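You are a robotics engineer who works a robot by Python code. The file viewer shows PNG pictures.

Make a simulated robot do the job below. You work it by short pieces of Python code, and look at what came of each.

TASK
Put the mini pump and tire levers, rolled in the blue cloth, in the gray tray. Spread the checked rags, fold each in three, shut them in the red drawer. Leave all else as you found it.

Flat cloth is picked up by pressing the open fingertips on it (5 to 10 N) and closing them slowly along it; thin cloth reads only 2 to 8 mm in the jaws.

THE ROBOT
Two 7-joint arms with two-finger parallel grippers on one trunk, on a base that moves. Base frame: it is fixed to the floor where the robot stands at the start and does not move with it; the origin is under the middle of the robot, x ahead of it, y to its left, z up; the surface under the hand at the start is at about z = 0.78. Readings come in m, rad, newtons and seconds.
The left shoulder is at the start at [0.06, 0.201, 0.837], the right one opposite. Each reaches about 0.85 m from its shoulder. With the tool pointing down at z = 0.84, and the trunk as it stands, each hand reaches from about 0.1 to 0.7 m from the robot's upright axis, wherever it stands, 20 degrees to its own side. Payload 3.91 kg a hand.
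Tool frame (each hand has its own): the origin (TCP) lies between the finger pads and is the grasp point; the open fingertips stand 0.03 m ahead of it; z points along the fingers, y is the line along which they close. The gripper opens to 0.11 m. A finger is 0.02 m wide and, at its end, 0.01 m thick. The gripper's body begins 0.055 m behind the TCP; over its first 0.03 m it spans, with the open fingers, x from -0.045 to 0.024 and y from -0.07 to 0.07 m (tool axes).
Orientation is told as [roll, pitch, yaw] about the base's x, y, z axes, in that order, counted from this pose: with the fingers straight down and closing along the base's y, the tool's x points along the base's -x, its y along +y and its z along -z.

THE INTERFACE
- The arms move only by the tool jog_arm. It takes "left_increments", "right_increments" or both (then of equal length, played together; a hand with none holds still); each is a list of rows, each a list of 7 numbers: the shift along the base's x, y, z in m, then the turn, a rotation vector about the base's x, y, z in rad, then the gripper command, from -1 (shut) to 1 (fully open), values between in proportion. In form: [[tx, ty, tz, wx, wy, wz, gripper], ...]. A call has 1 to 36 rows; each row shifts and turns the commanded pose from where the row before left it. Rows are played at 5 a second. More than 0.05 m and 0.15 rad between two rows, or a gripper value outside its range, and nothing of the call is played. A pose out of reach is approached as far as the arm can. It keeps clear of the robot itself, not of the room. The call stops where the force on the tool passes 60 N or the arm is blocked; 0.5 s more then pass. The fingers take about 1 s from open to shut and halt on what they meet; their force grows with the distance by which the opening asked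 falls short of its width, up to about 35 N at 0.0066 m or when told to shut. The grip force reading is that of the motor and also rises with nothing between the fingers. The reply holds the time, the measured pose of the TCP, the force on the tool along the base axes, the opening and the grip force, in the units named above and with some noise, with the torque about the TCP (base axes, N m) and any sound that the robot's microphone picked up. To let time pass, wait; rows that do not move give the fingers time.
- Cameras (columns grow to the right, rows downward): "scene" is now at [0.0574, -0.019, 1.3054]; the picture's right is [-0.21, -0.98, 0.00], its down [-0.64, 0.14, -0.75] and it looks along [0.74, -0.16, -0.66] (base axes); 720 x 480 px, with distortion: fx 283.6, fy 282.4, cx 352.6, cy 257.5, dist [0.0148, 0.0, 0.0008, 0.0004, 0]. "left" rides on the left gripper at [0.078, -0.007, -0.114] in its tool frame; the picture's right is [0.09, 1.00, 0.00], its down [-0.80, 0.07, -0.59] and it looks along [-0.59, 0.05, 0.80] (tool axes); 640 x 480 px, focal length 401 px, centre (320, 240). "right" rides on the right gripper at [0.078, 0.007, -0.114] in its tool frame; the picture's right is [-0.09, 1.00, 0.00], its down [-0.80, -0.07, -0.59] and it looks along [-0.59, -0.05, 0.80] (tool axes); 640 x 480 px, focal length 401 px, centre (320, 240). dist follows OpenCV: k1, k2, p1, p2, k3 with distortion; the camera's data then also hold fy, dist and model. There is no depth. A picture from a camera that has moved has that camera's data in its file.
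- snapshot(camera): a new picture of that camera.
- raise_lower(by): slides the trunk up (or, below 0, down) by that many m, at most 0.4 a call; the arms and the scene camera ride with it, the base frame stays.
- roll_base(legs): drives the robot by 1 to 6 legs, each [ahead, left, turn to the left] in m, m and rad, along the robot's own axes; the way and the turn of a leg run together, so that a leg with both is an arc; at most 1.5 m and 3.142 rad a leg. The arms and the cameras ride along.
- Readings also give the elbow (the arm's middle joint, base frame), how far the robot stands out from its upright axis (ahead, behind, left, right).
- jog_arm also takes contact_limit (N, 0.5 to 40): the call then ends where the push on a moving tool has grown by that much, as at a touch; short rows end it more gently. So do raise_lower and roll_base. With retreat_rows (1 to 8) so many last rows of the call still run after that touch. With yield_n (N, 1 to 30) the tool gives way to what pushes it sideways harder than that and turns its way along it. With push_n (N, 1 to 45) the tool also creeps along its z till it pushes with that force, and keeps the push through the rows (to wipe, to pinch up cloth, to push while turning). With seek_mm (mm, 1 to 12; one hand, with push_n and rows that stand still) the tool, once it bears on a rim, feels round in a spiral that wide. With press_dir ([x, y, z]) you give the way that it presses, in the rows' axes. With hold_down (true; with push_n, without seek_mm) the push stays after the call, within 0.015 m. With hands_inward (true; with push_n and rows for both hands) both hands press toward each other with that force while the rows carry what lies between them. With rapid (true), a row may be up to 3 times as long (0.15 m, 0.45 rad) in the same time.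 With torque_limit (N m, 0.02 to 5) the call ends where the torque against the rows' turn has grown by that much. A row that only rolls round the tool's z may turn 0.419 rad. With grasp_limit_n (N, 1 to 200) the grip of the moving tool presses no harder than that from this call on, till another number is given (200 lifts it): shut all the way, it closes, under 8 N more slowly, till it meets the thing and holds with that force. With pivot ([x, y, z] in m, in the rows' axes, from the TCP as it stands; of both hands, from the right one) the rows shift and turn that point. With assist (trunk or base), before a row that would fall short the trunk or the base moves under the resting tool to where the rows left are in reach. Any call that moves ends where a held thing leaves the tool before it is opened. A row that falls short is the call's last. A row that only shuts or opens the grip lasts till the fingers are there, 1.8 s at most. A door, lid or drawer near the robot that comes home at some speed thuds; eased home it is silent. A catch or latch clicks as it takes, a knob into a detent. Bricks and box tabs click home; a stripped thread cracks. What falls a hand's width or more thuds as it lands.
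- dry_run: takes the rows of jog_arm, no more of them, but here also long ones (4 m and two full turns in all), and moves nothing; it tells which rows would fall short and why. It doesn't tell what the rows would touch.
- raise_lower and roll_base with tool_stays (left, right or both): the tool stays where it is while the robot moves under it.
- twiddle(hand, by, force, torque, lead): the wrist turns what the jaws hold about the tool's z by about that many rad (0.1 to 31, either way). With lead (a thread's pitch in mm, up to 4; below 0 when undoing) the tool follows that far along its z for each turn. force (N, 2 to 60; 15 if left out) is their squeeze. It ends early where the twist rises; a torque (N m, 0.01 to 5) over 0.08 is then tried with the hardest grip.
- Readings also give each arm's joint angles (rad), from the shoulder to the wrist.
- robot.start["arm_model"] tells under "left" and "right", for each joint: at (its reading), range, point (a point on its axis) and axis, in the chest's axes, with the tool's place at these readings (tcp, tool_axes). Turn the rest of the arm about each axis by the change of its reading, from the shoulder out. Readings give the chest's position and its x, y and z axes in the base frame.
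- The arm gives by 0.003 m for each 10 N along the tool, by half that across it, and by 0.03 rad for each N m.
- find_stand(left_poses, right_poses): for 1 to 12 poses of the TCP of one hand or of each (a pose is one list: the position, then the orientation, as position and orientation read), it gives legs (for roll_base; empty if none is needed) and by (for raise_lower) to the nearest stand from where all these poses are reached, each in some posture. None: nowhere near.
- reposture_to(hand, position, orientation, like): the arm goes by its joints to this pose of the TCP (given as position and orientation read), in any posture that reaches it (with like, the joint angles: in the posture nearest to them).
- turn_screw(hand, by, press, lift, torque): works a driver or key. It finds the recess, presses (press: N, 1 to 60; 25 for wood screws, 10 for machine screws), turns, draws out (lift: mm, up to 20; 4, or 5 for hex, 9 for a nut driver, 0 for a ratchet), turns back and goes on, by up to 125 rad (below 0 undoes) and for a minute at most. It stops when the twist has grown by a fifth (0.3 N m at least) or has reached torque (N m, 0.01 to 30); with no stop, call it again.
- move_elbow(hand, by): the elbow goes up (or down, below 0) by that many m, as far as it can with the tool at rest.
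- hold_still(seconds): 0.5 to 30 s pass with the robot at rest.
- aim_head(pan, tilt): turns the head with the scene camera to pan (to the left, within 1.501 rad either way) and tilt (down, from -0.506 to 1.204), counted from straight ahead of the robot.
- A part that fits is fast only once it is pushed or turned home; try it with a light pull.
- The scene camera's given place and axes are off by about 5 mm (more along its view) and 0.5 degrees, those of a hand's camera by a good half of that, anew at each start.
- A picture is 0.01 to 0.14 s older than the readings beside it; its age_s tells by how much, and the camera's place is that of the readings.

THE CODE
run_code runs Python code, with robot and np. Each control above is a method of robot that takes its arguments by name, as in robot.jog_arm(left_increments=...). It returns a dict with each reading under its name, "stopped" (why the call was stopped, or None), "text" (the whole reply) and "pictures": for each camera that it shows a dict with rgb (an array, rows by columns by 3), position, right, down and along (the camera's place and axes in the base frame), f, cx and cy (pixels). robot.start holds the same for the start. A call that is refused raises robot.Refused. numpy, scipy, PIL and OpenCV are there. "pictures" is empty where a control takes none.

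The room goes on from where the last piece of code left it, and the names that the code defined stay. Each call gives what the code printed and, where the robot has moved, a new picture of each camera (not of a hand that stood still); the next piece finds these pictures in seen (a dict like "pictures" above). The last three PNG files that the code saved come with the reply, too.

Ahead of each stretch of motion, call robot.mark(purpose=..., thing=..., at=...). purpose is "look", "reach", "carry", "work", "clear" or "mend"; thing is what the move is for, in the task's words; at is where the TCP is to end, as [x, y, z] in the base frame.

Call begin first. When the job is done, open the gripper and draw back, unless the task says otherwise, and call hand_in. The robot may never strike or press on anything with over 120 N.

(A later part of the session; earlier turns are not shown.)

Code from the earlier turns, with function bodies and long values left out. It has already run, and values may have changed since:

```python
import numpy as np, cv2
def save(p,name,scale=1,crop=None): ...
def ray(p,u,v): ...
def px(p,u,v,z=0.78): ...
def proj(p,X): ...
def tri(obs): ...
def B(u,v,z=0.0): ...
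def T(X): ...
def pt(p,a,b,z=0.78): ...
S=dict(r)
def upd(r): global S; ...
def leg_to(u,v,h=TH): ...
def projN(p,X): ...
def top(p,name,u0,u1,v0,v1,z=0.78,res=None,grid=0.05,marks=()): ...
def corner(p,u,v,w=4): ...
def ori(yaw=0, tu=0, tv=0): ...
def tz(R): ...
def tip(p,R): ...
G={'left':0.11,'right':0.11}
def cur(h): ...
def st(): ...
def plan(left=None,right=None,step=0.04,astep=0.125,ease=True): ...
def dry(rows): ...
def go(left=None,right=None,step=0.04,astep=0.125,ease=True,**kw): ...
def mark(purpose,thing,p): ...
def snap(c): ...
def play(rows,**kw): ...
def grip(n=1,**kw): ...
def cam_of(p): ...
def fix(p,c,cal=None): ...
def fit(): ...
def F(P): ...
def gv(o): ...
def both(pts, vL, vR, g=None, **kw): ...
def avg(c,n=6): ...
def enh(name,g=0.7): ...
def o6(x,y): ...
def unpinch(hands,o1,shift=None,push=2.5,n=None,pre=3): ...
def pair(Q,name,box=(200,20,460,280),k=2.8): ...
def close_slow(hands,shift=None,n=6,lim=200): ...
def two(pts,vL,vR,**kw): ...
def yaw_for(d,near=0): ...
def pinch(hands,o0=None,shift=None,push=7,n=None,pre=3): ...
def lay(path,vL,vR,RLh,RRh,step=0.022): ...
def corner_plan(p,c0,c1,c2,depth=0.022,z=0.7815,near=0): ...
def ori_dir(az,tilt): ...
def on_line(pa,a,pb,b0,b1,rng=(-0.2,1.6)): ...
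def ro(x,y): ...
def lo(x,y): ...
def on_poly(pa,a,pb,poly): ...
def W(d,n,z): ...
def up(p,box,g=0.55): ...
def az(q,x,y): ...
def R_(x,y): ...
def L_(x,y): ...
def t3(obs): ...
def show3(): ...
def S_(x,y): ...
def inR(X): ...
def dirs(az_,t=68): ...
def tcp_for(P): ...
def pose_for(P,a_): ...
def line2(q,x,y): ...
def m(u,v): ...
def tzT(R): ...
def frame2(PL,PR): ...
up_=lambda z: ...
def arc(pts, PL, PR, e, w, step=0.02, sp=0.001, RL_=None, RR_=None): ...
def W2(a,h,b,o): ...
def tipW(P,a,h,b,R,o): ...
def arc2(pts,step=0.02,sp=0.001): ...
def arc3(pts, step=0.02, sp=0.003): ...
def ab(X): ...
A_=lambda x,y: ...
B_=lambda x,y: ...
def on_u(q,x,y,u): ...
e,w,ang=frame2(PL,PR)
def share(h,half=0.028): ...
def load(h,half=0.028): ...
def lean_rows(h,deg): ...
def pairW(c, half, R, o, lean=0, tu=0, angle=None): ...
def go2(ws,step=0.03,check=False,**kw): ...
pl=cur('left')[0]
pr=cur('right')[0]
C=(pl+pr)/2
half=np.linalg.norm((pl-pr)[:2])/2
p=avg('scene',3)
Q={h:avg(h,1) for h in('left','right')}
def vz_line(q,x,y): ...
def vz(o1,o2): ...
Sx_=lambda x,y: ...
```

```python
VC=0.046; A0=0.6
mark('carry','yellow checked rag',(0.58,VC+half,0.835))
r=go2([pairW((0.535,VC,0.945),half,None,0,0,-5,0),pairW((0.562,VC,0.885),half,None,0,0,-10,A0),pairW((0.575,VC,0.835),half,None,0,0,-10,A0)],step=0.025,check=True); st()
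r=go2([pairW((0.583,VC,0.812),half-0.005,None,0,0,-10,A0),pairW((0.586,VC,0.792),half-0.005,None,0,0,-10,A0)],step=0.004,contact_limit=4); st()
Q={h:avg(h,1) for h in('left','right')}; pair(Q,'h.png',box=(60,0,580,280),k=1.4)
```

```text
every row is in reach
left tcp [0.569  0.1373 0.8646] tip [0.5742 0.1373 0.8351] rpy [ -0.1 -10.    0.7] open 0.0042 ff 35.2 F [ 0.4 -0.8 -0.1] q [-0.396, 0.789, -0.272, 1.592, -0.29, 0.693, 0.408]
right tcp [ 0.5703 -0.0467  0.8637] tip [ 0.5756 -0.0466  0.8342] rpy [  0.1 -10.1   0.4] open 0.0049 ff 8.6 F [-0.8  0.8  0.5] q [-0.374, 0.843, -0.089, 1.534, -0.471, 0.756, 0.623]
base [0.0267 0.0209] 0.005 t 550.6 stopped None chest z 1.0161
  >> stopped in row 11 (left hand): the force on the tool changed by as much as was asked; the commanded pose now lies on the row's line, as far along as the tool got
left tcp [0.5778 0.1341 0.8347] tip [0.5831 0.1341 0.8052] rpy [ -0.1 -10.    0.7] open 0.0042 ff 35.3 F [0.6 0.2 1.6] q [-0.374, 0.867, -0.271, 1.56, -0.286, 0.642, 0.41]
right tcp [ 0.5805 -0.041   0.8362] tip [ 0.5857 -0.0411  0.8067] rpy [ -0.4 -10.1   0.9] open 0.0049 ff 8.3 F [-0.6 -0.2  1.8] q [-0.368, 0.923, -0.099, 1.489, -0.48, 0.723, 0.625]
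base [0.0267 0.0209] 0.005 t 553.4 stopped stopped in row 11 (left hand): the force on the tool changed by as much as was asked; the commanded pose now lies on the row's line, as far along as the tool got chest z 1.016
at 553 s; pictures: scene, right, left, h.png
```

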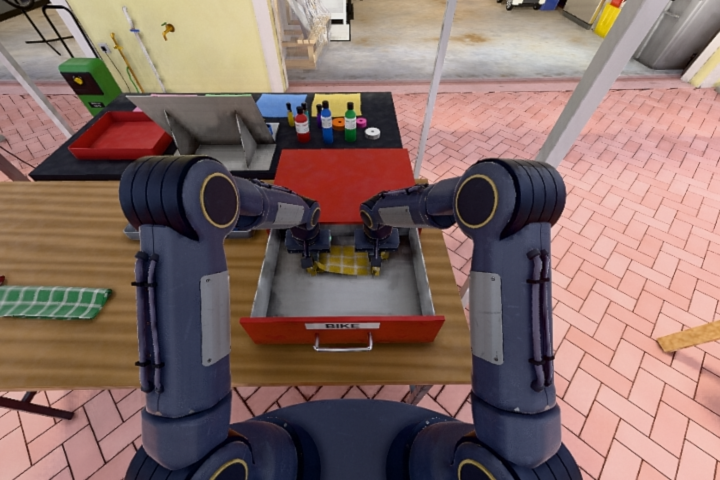

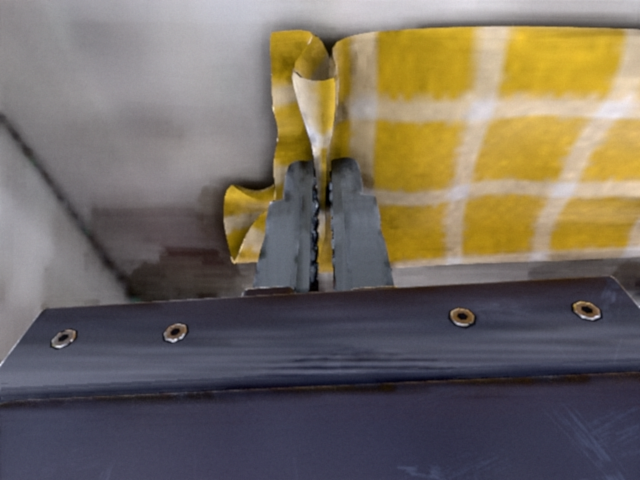

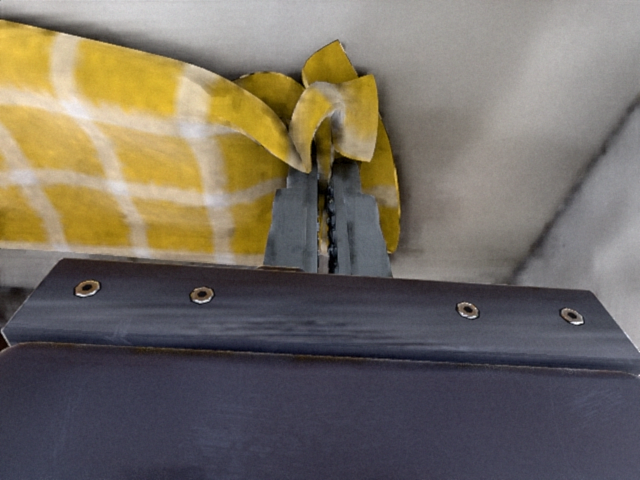

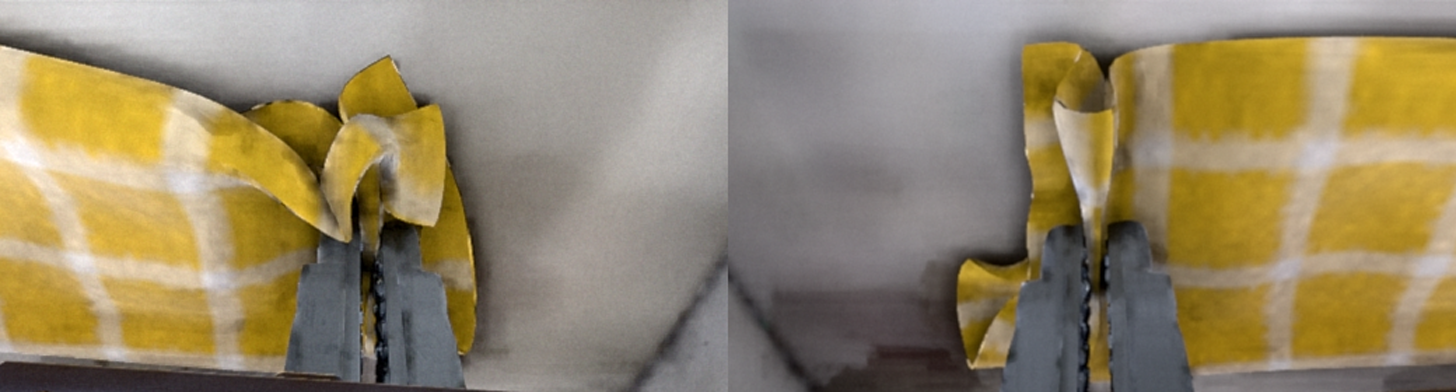

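```python
def unpleat(extra=0.005,press=0.0012,o=0.046,n=8,lean=1.0):
    rows={}
    for h,sg in (('left',1),('right',-1)):
        w_=np.array([-np.sin(np.radians(A0)),np.cos(np.radians(A0)),0])
        first=[*map(float,B(*(sg*extra*w_+np.array([0,0,-press])))),*map(float,B(-sg*np.radians(lean),0,0)),-1.0]
        d_=B(*(sg*(o-0.005)/2*w_))/n
        rows[h]=[first]+[[*map(float,d_),0,0,0,gv(0.005+(o-0.005)*(i+1)/n)] for i in range(n)]+[[0,0,0,0,0,0,gv(o)]]
    return play(rows)
mark('clear','yellow checked rag',(0.56,VC+0.113,0.99))
unpleat(); st()
Q={h:avg(h,2) for h in('left','right')}; pair(Q,'h.png',box=(60,0,580,280),k=1.4)
```

```text
left tcp [0.5788 0.1587 0.8342] tip [0.5841 0.1583 0.8047] rpy [ -0.9 -10.1   0.6] open 0.0458 ff 0.1 F [ 0.2 -1.3  2.4] q [-0.309, 0.84, -0.257, 1.578, -0.284, 0.625, 0.347]
right tcp [ 0.5804 -0.0675  0.8346] tip [ 0.5855 -0.0669  0.805 ] rpy [ 1.  -9.8  0.7] open 0.0458 ff 0.3 F [-1.1  1.4  1.9] q [-0.297, 0.887, -0.084, 1.524, -0.469, 0.695, 0.56]
base [0.0267 0.0209] 0.005 t 556.2 stopped None chest z 1.0161
at 556 s; pictures: scene, right, left, h.png
```

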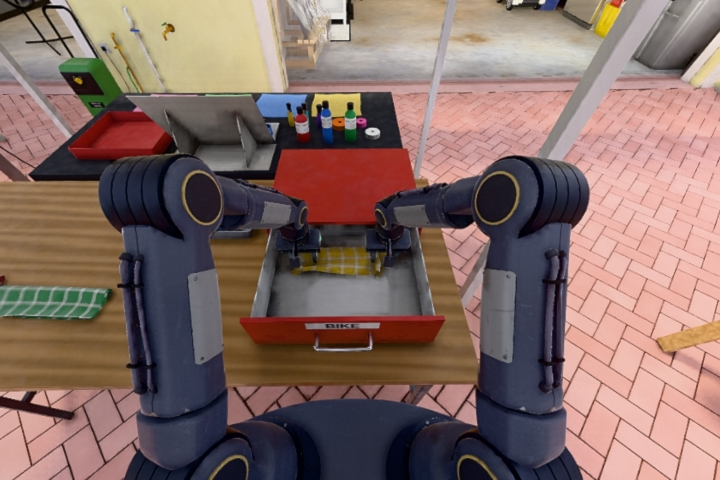

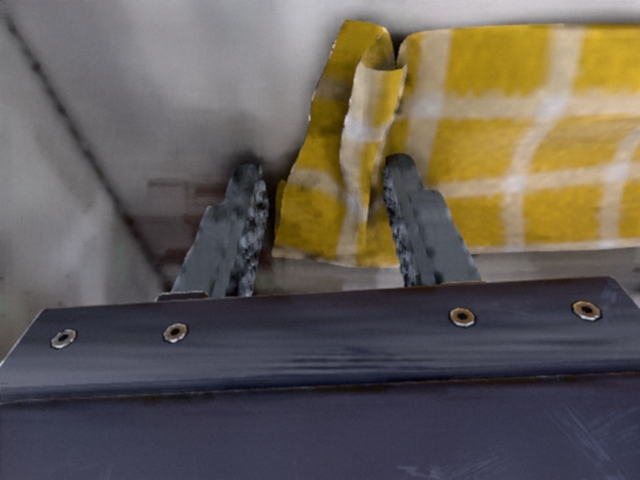

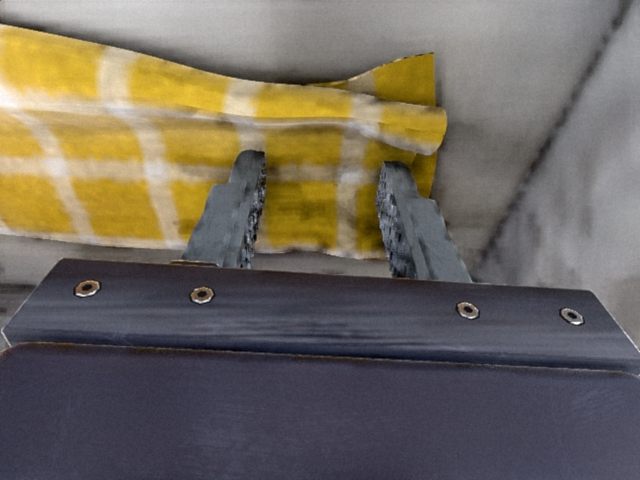

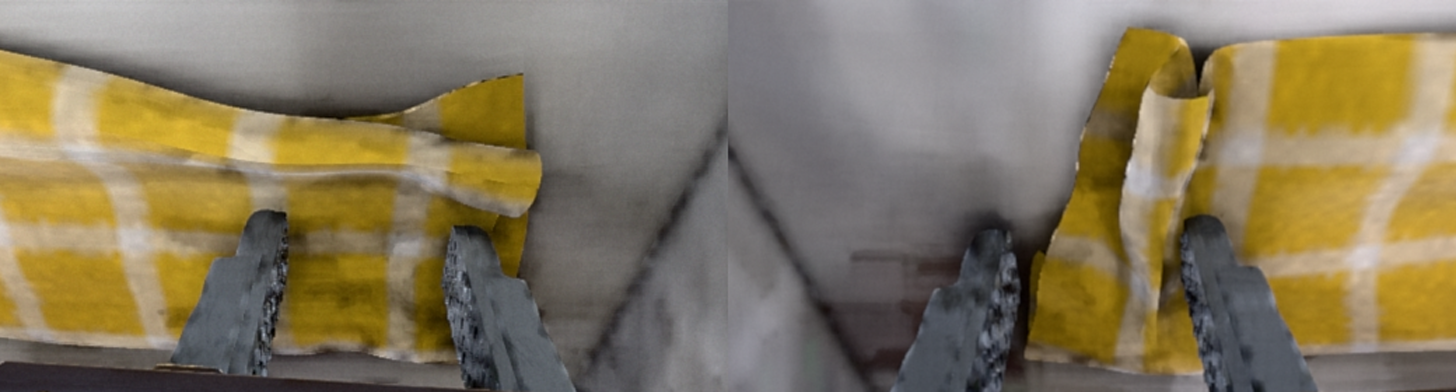

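```python
mark('mend','yellow checked rag',(0.58,-0.074,0.835))
pr,Rr_=cur('right'); tp=pr+0.03*tz(Rr_)
Rq=ori(A0,-6,-3)
go(right=[(tip(tp+np.array([0,0.002,0.013]),Rq),Rq,0.046),(tip(tp+np.array([0,0.011,0.013]),Rq),Rq,0.025),(tip(tp+np.array([0,0.011,0.001]),Rq),Rq,0.025)],step=0.008); st()
n_=8
play({'right':[[0,0,0,0,0,0,gv(0.025)]]*4+[[*map(float,B(0,-0.019/n_,0)),0,0,0,gv(0.025+0.034*(i+1)/n_)] for i in range(n_)]+[[0,0,0,0,0,0,gv(0.059)]]},push_n=5); st()
Q={h:avg(h,2) for h in('left','right')}; pair(Q,'h.png',box=(60,0,580,280),k=1.4)
```

```text
left tcp [0.5787 0.159  0.8341] tip [0.5839 0.1586 0.8046] rpy [ -0.8 -10.1   0.6] open 0.0458 ff 0.0 F [ 0.5 -0.5  2.4] q [-0.309, 0.84, -0.258, 1.58, -0.286, 0.625, 0.347]
right tcp [ 0.5824 -0.0572  0.8358] tip [ 0.5858 -0.0558  0.806 ] rpy [ 2.6 -6.4  0.5] open 0.0248 ff 0.7 F [-0.3  0.   3.6] q [-0.271, 0.915, -0.04, 1.456, -0.419, 0.777, 0.518]
base [0.0267 0.0209] 0.005 t 557.9 stopped None chest z 1.0162
left tcp [0.5786 0.1588 0.8341] tip [0.5839 0.1584 0.8046] rpy [ -0.8 -10.1   0.6] open 0.0458 ff 0.0 F [ 0.5 -0.8  2.8] q [-0.309, 0.84, -0.257, 1.578, -0.286, 0.627, 0.347]
right tcp [ 0.5828 -0.0754  0.8331] tip [ 0.5859 -0.0738  0.8033] rpy [ 3.  -6.   0.5] open 0.0584 ff 0.0 F [-0.7  2.1  4.5] q [-0.227, 0.899, -0.035, 1.468, -0.414, 0.771, 0.475]
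base [0.0267 0.0209] 0.005 t 560.8 stopped None chest z 1.0161
at 561 s; pictures: scene, right, h.png
```

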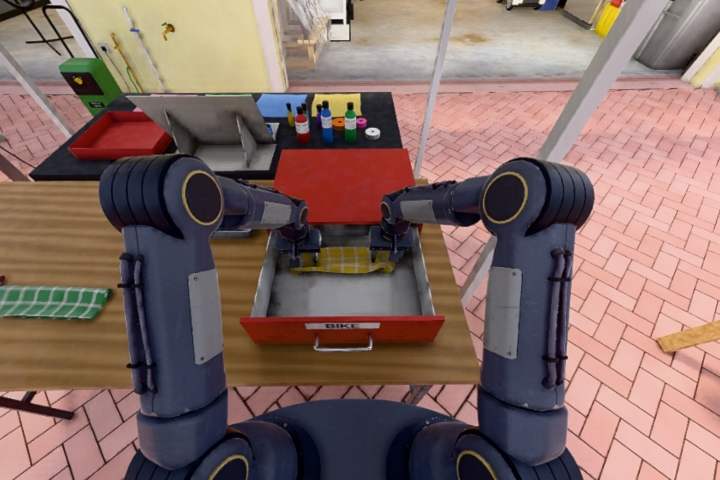

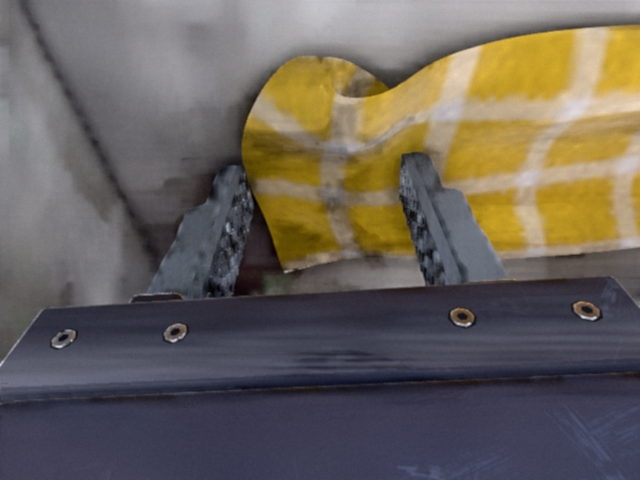

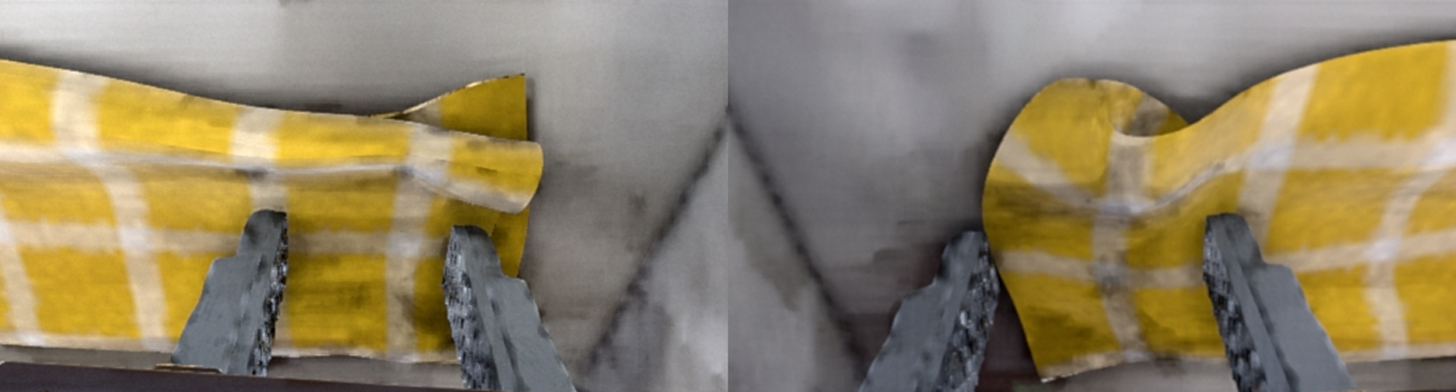

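```python
mark('clear','yellow checked rag',(0.50,0.16,0.99))
pl,Rl_=cur('left');pr,Rr_=cur('right'); Rv=ori(A0)
go(left=[(pl+np.array([-0.004,0,0.002]),Rl_,0.046),(pl+np.array([-0.04,0,0.003]),Rl_,0.046),(pl+np.array([-0.048,0,0.04]),Rl_,0.046),((0.50,0.158,0.975),Rv,0.046)],
   right=[(pr+np.array([0,0,0.004]),Rr_,0.059),(pr+np.array([-0.005,0,0.03]),Rr_,0.059),(pr+np.array([-0.03,0.003,0.06]),Rr_,0.05),((0.50,-0.066,0.975),Rv,0.046)],step=[0.006,0.012,0.02,0.03]); st()
p=avg('scene',4); save(p,'s.png',7,crop=(250,200,440,330))
Q={h:avg(h,3) for h in('left','right')}; pair(Q,'h.png',box=(60,0,580,280),k=1.4)
```

```text
left tcp [0.4993 0.1582 0.974 ] tip [0.4993 0.158  0.944 ] rpy [-0.3 -0.   0.6] open 0.0458 ff 0.1 F [ 0.6  0.2 -0.2] q [-0.449, 0.506, -0.25, 1.63, -0.243, 1.108, 0.354]
right tcp [ 0.5001 -0.067   0.973 ] tip [ 0.5002 -0.0672  0.943 ] rpy [-0.3 -0.1  0.6] open 0.0465 ff 0.0 F [-0.6 -0.1  0.5] q [-0.391, 0.571, -0.01, 1.583, -0.358, 1.147, 0.545]
base [0.0267 0.0209] 0.005 t 563.6 stopped None chest z 1.0161
at 564 s; pictures: scene, right, left, s.png, h.png
```

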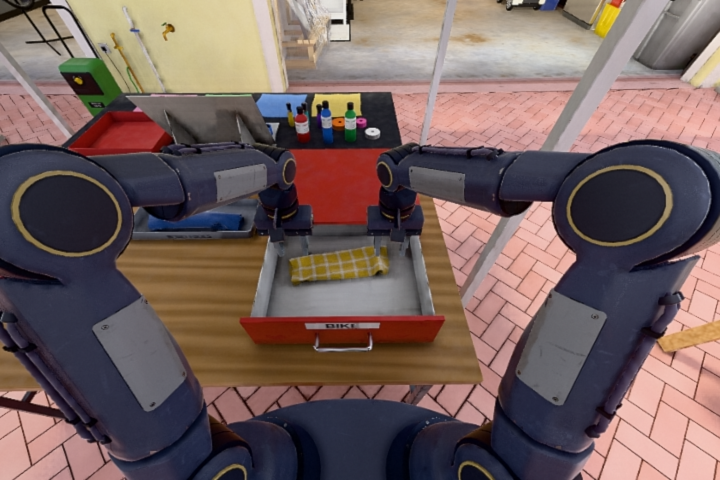

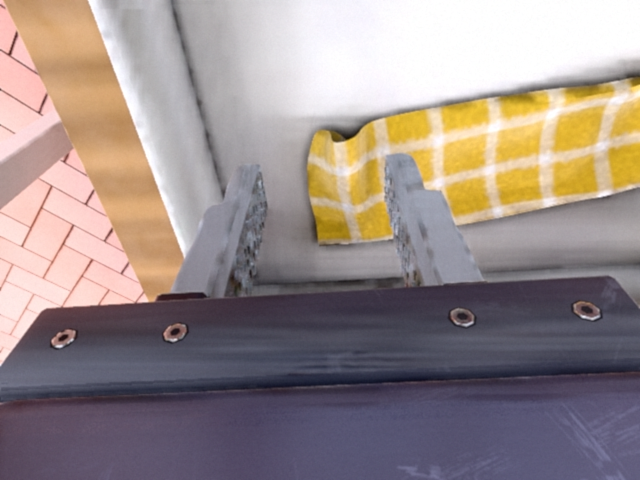

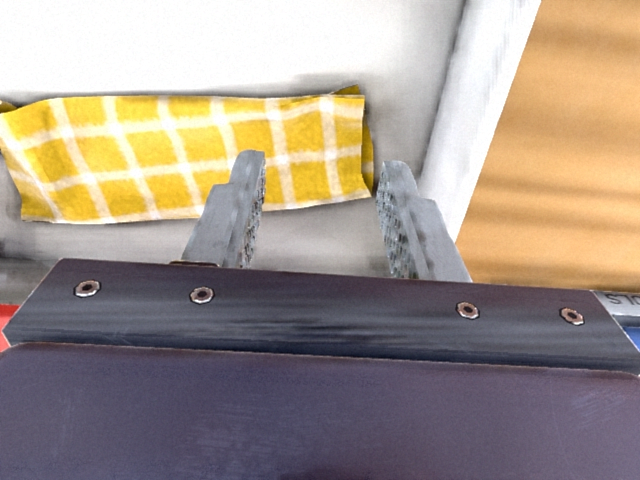

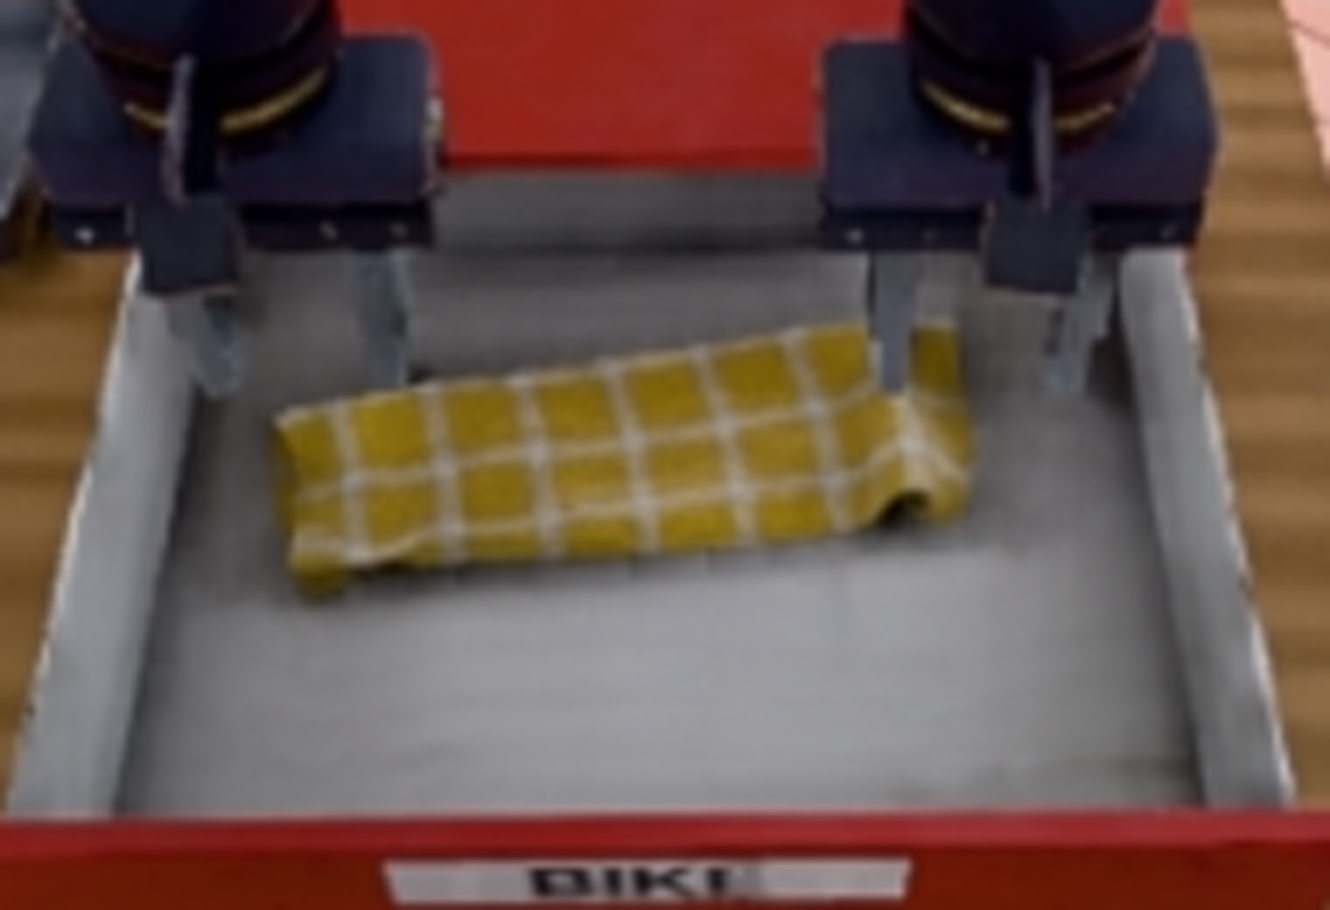

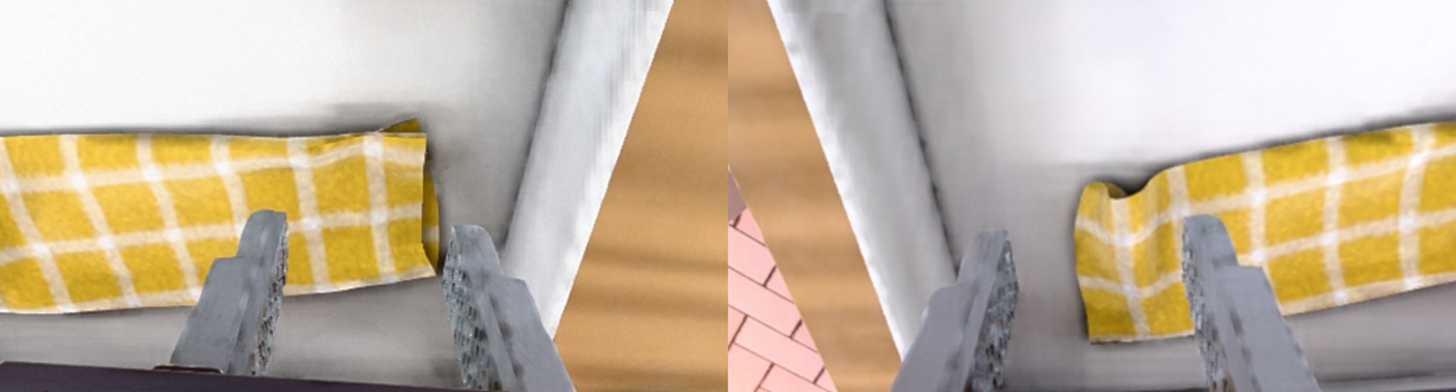

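```python
top(Q['right'],'r.png',0.46,0.70,-0.17,0.10,z=0.803,grid=0.02); top(Q['left'],'l.png',0.46,0.70,-0.05,0.26,z=0.803,grid=0.02)
```

```text
at 564 s; pictures: r.png, l.png
```

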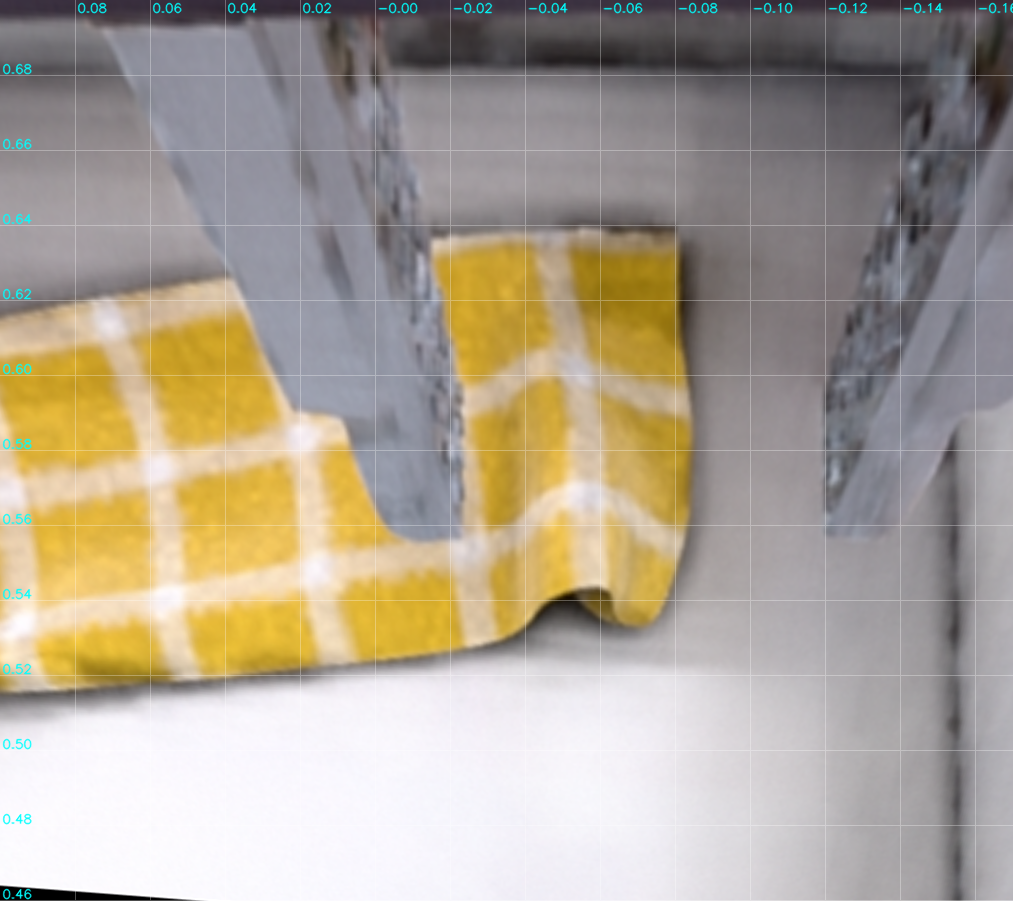

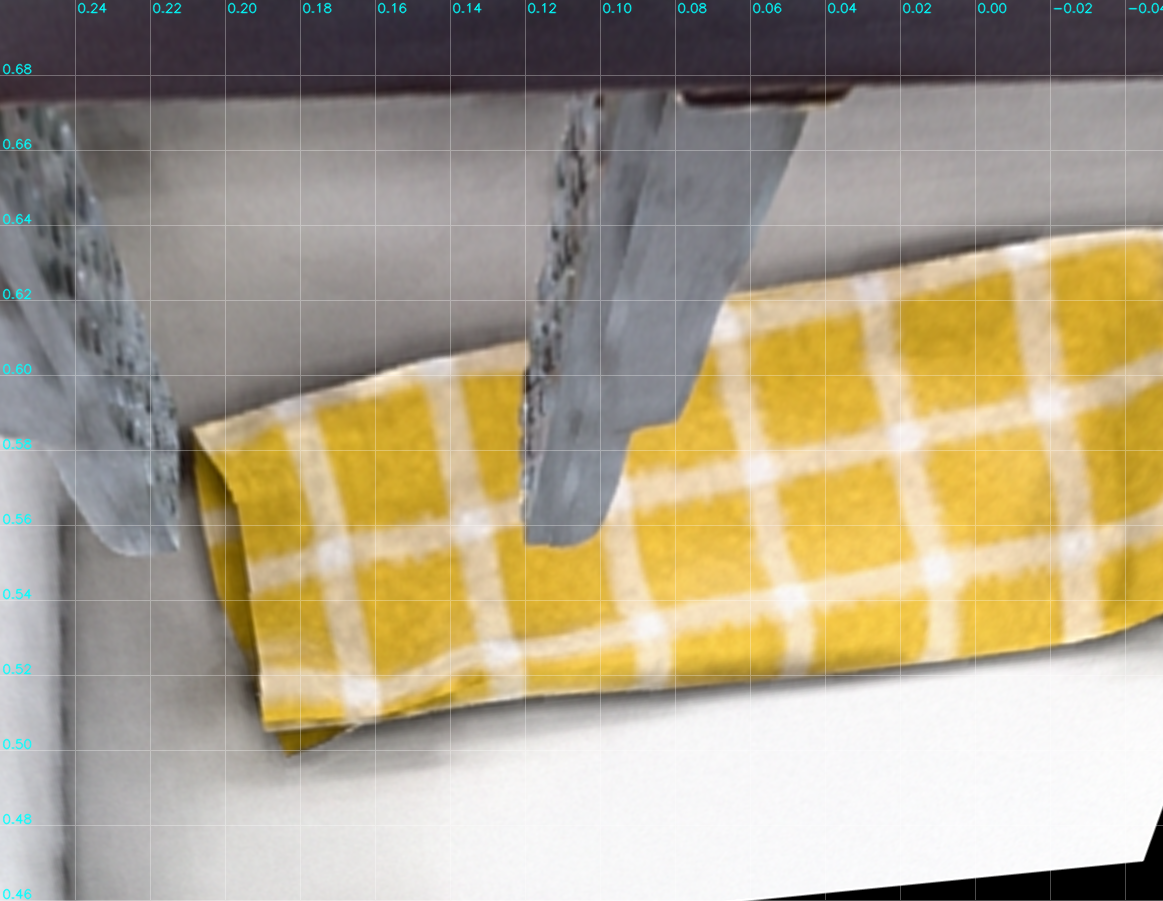

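```python
mark('carry','yellow checked rag',(0.59,0.14,0.835))
Rp=ori(A0,-18); Rp2=ori(A0,-18,-0.7)
go(left=[(tip((0.535,0.137,0.86),Rp),Rp,0.06),(tip((0.541,0.135,0.8085),Rp),Rp,0.06)],right=[(tip((0.553,-0.043,0.86),Rp2),Rp2,0.052),(tip((0.563,-0.042,0.8085),Rp2),Rp2,0.052)],step=[0.03,0.015]); st()
n_=8
rl=[[0,0,0,0,0,0,gv(0.06)]]*4+[[*map(float,B(0.058/n_,0,0)),0,0,0,gv(0.06)]]*n_
rr=[[0,0,0,0,0,0,gv(0.052)]]*4+[[*map(float,B(0.03/n_,-0.012/n_,0)),0,0,0,gv(0.052+0.02*(i+1)/n_)] for i in range(n_)]
play({'left':rl,'right':rr},push_n=4,press_dir=[0,0,-1]); st()
mark('clear','yellow checked rag',(0.47,0.158,0.975))
pl,Rl_=cur('left');pr,Rr_=cur('right')
go(left=[(pl+np.array([-0.008,0,0.025]),Rl_,0.06),((0.52,0.15,0.93),ori(A0,-8),0.05),((0.47,0.158,0.975),Rv,0.046)],
   right=[(pr+np.array([-0.008,0,0.025]),Rr_,0.072),((0.52,-0.06,0.93),ori(A0,-8),0.055),((0.47,-0.066,0.975),Rv,0.046)],step=[0.015,0.03,0.03]); st()
p=avg('scene',4); save(p,'s.png',7,crop=(250,200,440,330))
Q={h:avg(h,3) for h in('left','right')}; pair(Q,'h.png',box=(60,0,580,280),k=1.4)
```

```text
left tcp [0.5321 0.1357 0.8364] tip [0.5413 0.1357 0.8078] rpy [ -0.1 -17.9   0.7] open 0.0602 ff 0.1 F [ 0.2  0.7 -0.5] q [-0.511, 0.77, -0.384, 1.857, -0.431, 0.351, 0.606]
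right tcp [ 0.5534 -0.0425  0.837 ] tip [ 0.5627 -0.0422  0.8085] rpy [  0.4 -18.1   0.5] open 0.0508 ff 0.0 F [-0.9  0.1  0.7] q [-0.473, 0.843, -0.201, 1.719, -0.621, 0.469, 0.829]
base [0.0267 0.0209] 0.005 t 565.6 stopped None chest z 1.0161
left tcp [0.5898 0.1358 0.8335] tip [0.599  0.136  0.8049] rpy [  0.1 -17.9   0.6] open 0.0602 ff 0.1 F [-1.  -0.4  4.5] q [-0.4, 0.86, -0.304, 1.627, -0.396, 0.466, 0.518]
right tcp [ 0.5834 -0.0539  0.8331] tip [ 0.5927 -0.0535  0.8046] rpy [  0.5 -18.    0.6] open 0.0721 ff 0.0 F [-0.5  1.1  4.4] q [-0.389, 0.881, -0.161, 1.614, -0.6, 0.51, 0.74]
base [0.0267 0.0209] 0.005 t 568.9 stopped None chest z 1.0161
left tcp [0.4703 0.1577 0.9735] tip [0.4703 0.1575 0.9435] rpy [-0.3  0.1  0.7] open 0.0451 ff 0.1 F [ 0.6 -0.  -0.5] q [-0.456, 0.435, -0.218, 1.738, -0.276, 1.08, 0.408]
right tcp [ 0.4699 -0.066   0.9736] tip [ 0.4699 -0.0658  0.9436] rpy [0.3 0.  0.4] open 0.0476 ff 0.1 F [-0.5 -0.1  0.6] q [-0.412, 0.503, -0.005, 1.695, -0.353, 1.11, 0.585]
base [0.0267 0.0209] 0.005 t 571.3 stopped None chest z 1.0161
at 571 s; pictures: scene, right, left, s.png, h.png
```

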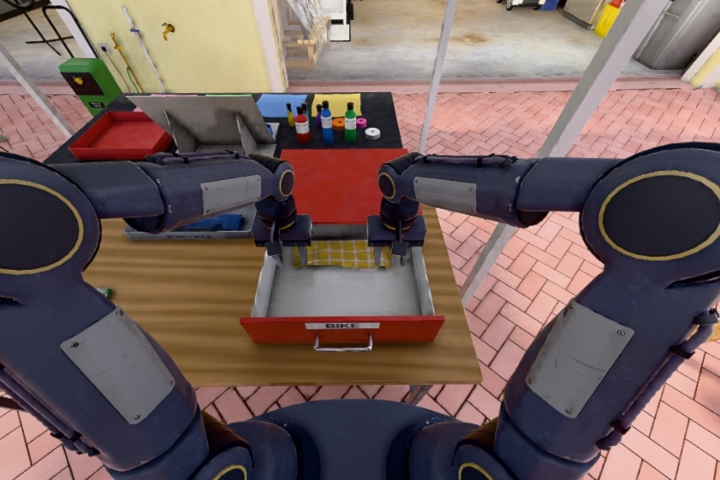

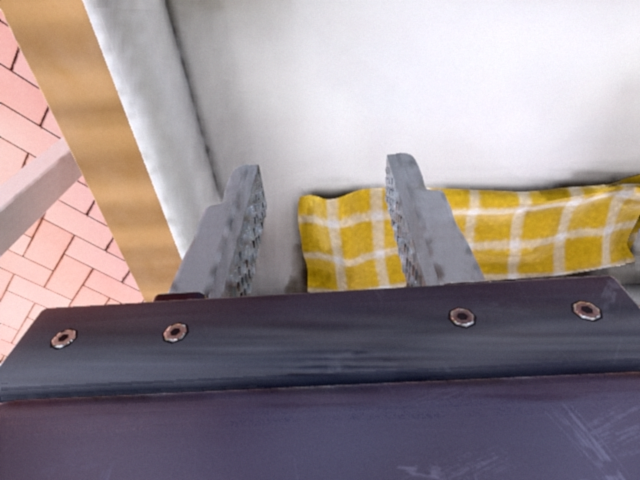

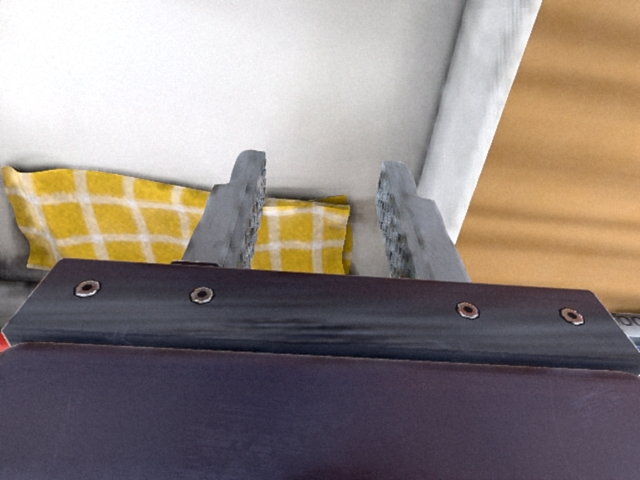

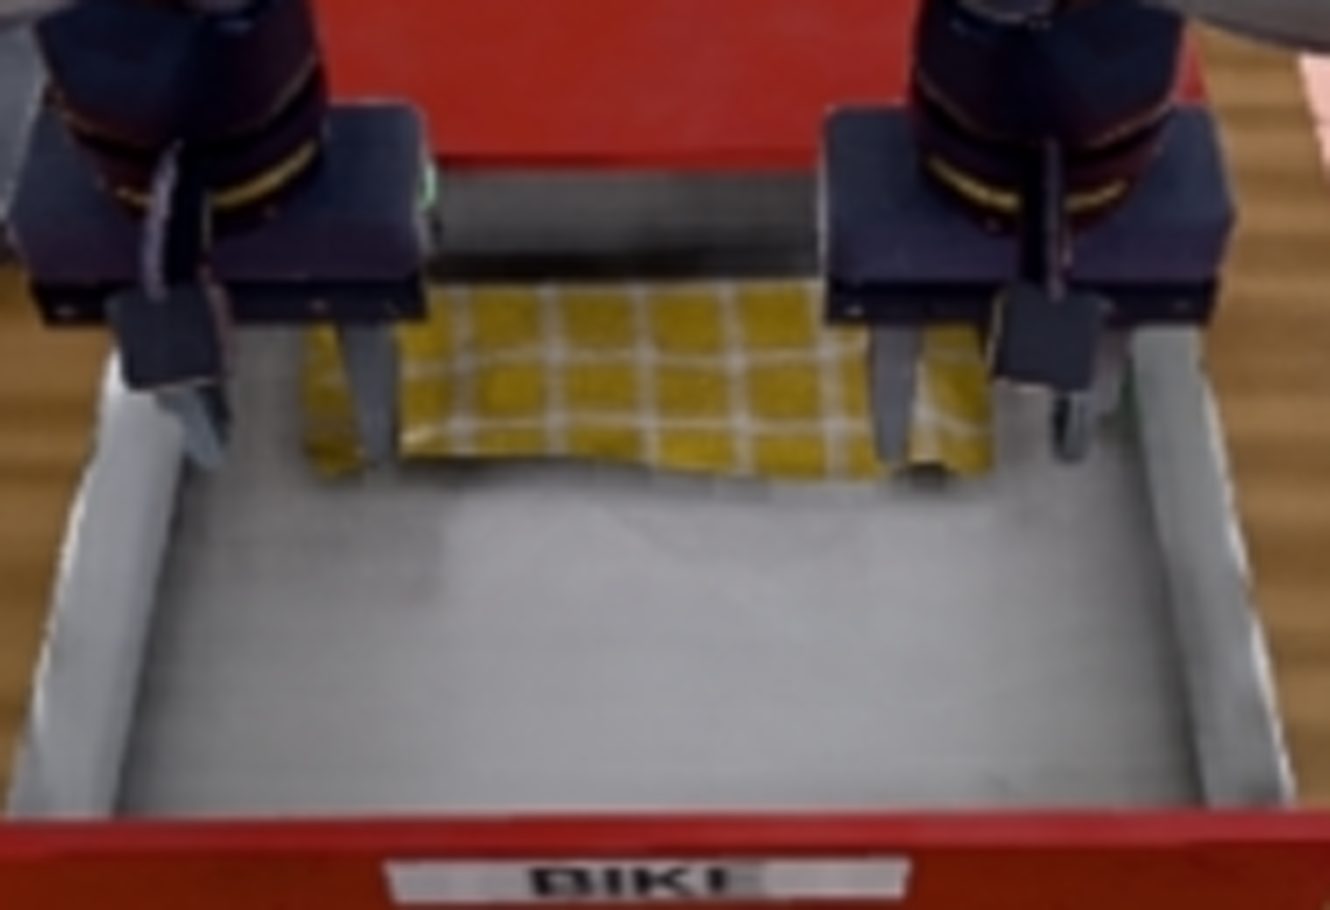

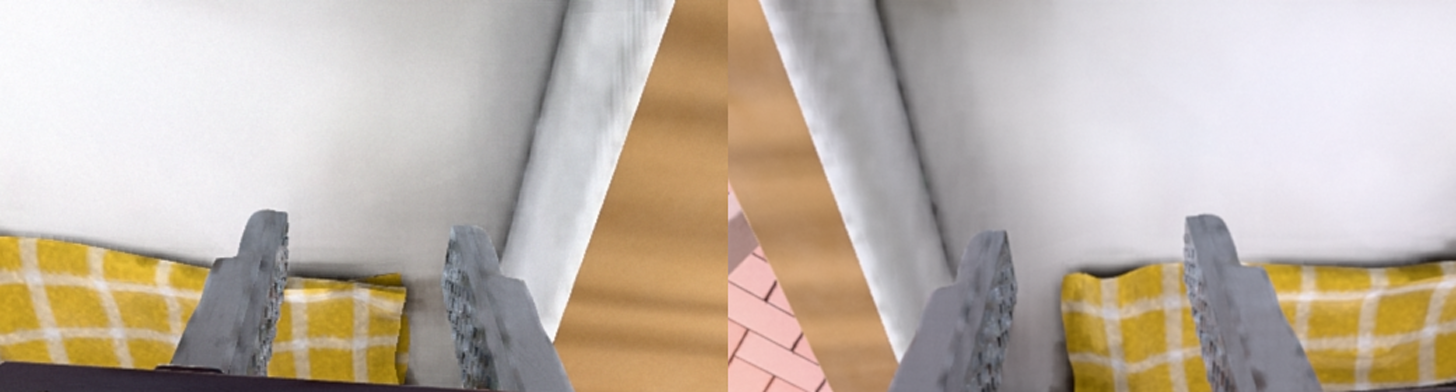

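```python
import inspect
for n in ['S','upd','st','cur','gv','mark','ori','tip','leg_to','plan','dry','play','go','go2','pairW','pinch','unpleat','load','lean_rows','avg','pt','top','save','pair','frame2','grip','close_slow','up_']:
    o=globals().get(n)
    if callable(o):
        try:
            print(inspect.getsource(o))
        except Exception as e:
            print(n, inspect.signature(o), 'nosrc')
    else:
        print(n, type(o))
st()
```

```text
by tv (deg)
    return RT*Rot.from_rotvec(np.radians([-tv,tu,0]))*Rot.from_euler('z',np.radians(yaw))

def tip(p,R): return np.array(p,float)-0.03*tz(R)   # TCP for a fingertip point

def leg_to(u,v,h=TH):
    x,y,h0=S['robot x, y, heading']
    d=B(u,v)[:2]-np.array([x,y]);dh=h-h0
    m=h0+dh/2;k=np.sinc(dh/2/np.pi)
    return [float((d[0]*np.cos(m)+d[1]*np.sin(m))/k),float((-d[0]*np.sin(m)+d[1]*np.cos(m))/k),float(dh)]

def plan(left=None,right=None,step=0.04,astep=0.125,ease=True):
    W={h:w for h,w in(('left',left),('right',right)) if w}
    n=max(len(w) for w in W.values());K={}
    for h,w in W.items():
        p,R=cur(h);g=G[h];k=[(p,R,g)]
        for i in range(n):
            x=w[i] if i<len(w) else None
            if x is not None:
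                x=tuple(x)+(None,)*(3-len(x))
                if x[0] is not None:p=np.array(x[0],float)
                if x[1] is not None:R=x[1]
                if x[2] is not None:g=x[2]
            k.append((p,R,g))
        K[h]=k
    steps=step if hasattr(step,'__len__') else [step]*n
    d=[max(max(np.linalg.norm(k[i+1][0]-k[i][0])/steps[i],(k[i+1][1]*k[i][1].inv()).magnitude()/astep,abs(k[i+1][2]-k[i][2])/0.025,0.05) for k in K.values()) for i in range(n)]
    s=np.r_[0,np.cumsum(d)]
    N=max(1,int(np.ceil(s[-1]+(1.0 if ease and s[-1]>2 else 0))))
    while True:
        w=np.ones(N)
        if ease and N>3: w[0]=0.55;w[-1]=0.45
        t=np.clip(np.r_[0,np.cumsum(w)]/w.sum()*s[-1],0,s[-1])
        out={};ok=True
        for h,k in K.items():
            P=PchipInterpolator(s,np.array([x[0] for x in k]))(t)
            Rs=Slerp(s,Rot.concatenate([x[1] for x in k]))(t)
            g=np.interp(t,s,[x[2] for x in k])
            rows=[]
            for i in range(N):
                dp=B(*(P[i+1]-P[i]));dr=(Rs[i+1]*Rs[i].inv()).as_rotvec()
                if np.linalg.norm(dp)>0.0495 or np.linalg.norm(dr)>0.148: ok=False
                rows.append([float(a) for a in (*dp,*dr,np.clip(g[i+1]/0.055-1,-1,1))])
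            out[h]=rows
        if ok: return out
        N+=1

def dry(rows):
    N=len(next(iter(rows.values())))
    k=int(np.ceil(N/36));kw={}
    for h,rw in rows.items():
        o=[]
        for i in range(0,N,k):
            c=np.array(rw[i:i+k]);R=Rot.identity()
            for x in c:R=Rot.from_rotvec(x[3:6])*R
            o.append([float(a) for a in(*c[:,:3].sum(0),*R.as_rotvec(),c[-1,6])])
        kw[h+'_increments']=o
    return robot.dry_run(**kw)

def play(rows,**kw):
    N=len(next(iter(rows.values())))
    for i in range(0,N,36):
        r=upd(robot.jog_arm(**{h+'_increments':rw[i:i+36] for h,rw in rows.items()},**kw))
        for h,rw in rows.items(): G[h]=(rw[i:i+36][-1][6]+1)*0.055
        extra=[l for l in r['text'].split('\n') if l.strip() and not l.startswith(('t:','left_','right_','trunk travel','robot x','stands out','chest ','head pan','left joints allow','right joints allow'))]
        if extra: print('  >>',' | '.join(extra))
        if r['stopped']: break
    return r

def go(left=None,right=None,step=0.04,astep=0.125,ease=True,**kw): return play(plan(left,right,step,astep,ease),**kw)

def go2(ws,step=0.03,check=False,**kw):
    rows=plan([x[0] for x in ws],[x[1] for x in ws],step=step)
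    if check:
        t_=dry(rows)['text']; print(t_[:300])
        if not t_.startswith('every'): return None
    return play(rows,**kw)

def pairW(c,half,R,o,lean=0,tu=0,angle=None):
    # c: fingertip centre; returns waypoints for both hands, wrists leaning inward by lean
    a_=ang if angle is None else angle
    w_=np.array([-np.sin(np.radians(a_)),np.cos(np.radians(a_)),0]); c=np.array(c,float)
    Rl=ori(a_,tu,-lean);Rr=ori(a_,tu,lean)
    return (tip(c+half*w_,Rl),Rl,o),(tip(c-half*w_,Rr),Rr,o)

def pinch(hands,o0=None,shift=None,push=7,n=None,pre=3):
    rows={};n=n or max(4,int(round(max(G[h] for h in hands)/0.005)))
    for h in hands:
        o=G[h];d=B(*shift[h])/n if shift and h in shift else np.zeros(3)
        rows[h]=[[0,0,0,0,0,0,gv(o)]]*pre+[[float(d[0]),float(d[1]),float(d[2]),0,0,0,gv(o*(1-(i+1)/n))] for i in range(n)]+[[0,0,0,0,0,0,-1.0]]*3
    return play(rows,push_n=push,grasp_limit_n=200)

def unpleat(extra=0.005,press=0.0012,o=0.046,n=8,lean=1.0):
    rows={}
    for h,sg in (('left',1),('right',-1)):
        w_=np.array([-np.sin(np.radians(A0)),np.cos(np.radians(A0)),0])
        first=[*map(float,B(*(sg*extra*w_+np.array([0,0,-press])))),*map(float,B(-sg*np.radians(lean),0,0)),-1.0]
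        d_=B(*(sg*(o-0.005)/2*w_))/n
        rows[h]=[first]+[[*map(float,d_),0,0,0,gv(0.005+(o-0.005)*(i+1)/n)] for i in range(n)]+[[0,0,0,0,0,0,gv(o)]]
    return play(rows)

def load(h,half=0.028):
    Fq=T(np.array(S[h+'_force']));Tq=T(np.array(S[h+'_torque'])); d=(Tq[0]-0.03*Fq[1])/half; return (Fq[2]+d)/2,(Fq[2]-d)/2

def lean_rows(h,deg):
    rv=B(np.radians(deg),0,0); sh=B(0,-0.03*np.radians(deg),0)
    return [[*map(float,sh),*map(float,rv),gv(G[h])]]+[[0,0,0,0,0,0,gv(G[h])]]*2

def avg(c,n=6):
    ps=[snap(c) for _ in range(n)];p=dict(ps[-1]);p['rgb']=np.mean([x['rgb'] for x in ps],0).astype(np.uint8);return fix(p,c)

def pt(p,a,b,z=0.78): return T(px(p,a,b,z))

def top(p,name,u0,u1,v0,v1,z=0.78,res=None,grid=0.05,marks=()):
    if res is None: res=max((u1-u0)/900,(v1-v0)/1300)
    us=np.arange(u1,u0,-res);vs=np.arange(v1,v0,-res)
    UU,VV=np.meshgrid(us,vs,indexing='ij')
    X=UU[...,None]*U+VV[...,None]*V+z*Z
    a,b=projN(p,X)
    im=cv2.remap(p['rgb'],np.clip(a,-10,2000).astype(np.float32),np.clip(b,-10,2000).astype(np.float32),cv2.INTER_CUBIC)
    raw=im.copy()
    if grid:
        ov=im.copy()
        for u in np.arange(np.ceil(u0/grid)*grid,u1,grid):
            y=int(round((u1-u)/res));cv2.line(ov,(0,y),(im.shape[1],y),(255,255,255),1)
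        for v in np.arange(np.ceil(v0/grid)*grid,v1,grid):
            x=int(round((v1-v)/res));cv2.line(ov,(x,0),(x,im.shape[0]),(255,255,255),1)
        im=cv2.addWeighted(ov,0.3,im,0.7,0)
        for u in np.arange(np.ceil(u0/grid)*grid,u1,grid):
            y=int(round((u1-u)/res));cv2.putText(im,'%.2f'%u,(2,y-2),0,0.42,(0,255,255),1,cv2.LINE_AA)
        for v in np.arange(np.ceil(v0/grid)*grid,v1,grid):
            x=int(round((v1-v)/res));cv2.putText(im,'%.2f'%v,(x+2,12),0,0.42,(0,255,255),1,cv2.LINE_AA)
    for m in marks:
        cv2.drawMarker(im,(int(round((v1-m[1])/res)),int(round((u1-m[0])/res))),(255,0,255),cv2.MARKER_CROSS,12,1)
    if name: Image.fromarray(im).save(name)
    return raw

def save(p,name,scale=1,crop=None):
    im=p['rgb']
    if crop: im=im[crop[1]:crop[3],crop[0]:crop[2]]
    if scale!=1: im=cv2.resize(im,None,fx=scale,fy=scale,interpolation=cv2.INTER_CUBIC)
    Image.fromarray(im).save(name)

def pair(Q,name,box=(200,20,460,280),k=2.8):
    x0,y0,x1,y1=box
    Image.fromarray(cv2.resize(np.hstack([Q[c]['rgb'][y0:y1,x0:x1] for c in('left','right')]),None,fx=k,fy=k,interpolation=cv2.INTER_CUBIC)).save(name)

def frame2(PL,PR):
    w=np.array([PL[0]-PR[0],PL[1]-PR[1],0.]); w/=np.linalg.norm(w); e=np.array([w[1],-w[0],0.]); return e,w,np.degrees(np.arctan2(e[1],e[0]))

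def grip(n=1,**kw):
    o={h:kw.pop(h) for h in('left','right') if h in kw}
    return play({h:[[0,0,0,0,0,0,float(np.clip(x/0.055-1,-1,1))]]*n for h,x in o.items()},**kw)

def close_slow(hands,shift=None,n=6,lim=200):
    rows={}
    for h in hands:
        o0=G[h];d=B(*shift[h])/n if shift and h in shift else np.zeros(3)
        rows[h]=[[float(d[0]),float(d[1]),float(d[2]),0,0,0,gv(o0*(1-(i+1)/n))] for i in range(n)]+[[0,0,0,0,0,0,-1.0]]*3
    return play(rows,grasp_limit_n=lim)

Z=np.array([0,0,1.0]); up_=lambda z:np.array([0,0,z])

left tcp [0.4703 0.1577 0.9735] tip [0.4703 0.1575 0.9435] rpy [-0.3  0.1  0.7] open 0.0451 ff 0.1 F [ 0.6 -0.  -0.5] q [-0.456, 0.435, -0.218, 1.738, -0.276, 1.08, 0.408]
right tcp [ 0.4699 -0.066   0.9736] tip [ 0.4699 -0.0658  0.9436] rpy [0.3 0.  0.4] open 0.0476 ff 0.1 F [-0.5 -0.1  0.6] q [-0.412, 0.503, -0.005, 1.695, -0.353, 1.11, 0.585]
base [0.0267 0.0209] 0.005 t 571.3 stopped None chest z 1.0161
at 571 s; pictures: none, as the robot has not moved
```

```python
p=avg('scene',4); save(p,'/tmp/s.png',1.6)
print({k:v for k,v in S.items() if 'head' in k})
print(G, A0, VC, ang)
```

```text
{'robot x, y, heading': [0.0313, 0.0131, -0.264], 'head pan, tilt': [-0.002, 0.901]}
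{'left': 0.046, 'right': 0.046} 0.6 0.046 -1.5541194147706636
at 571 s; pictures: s.png
```

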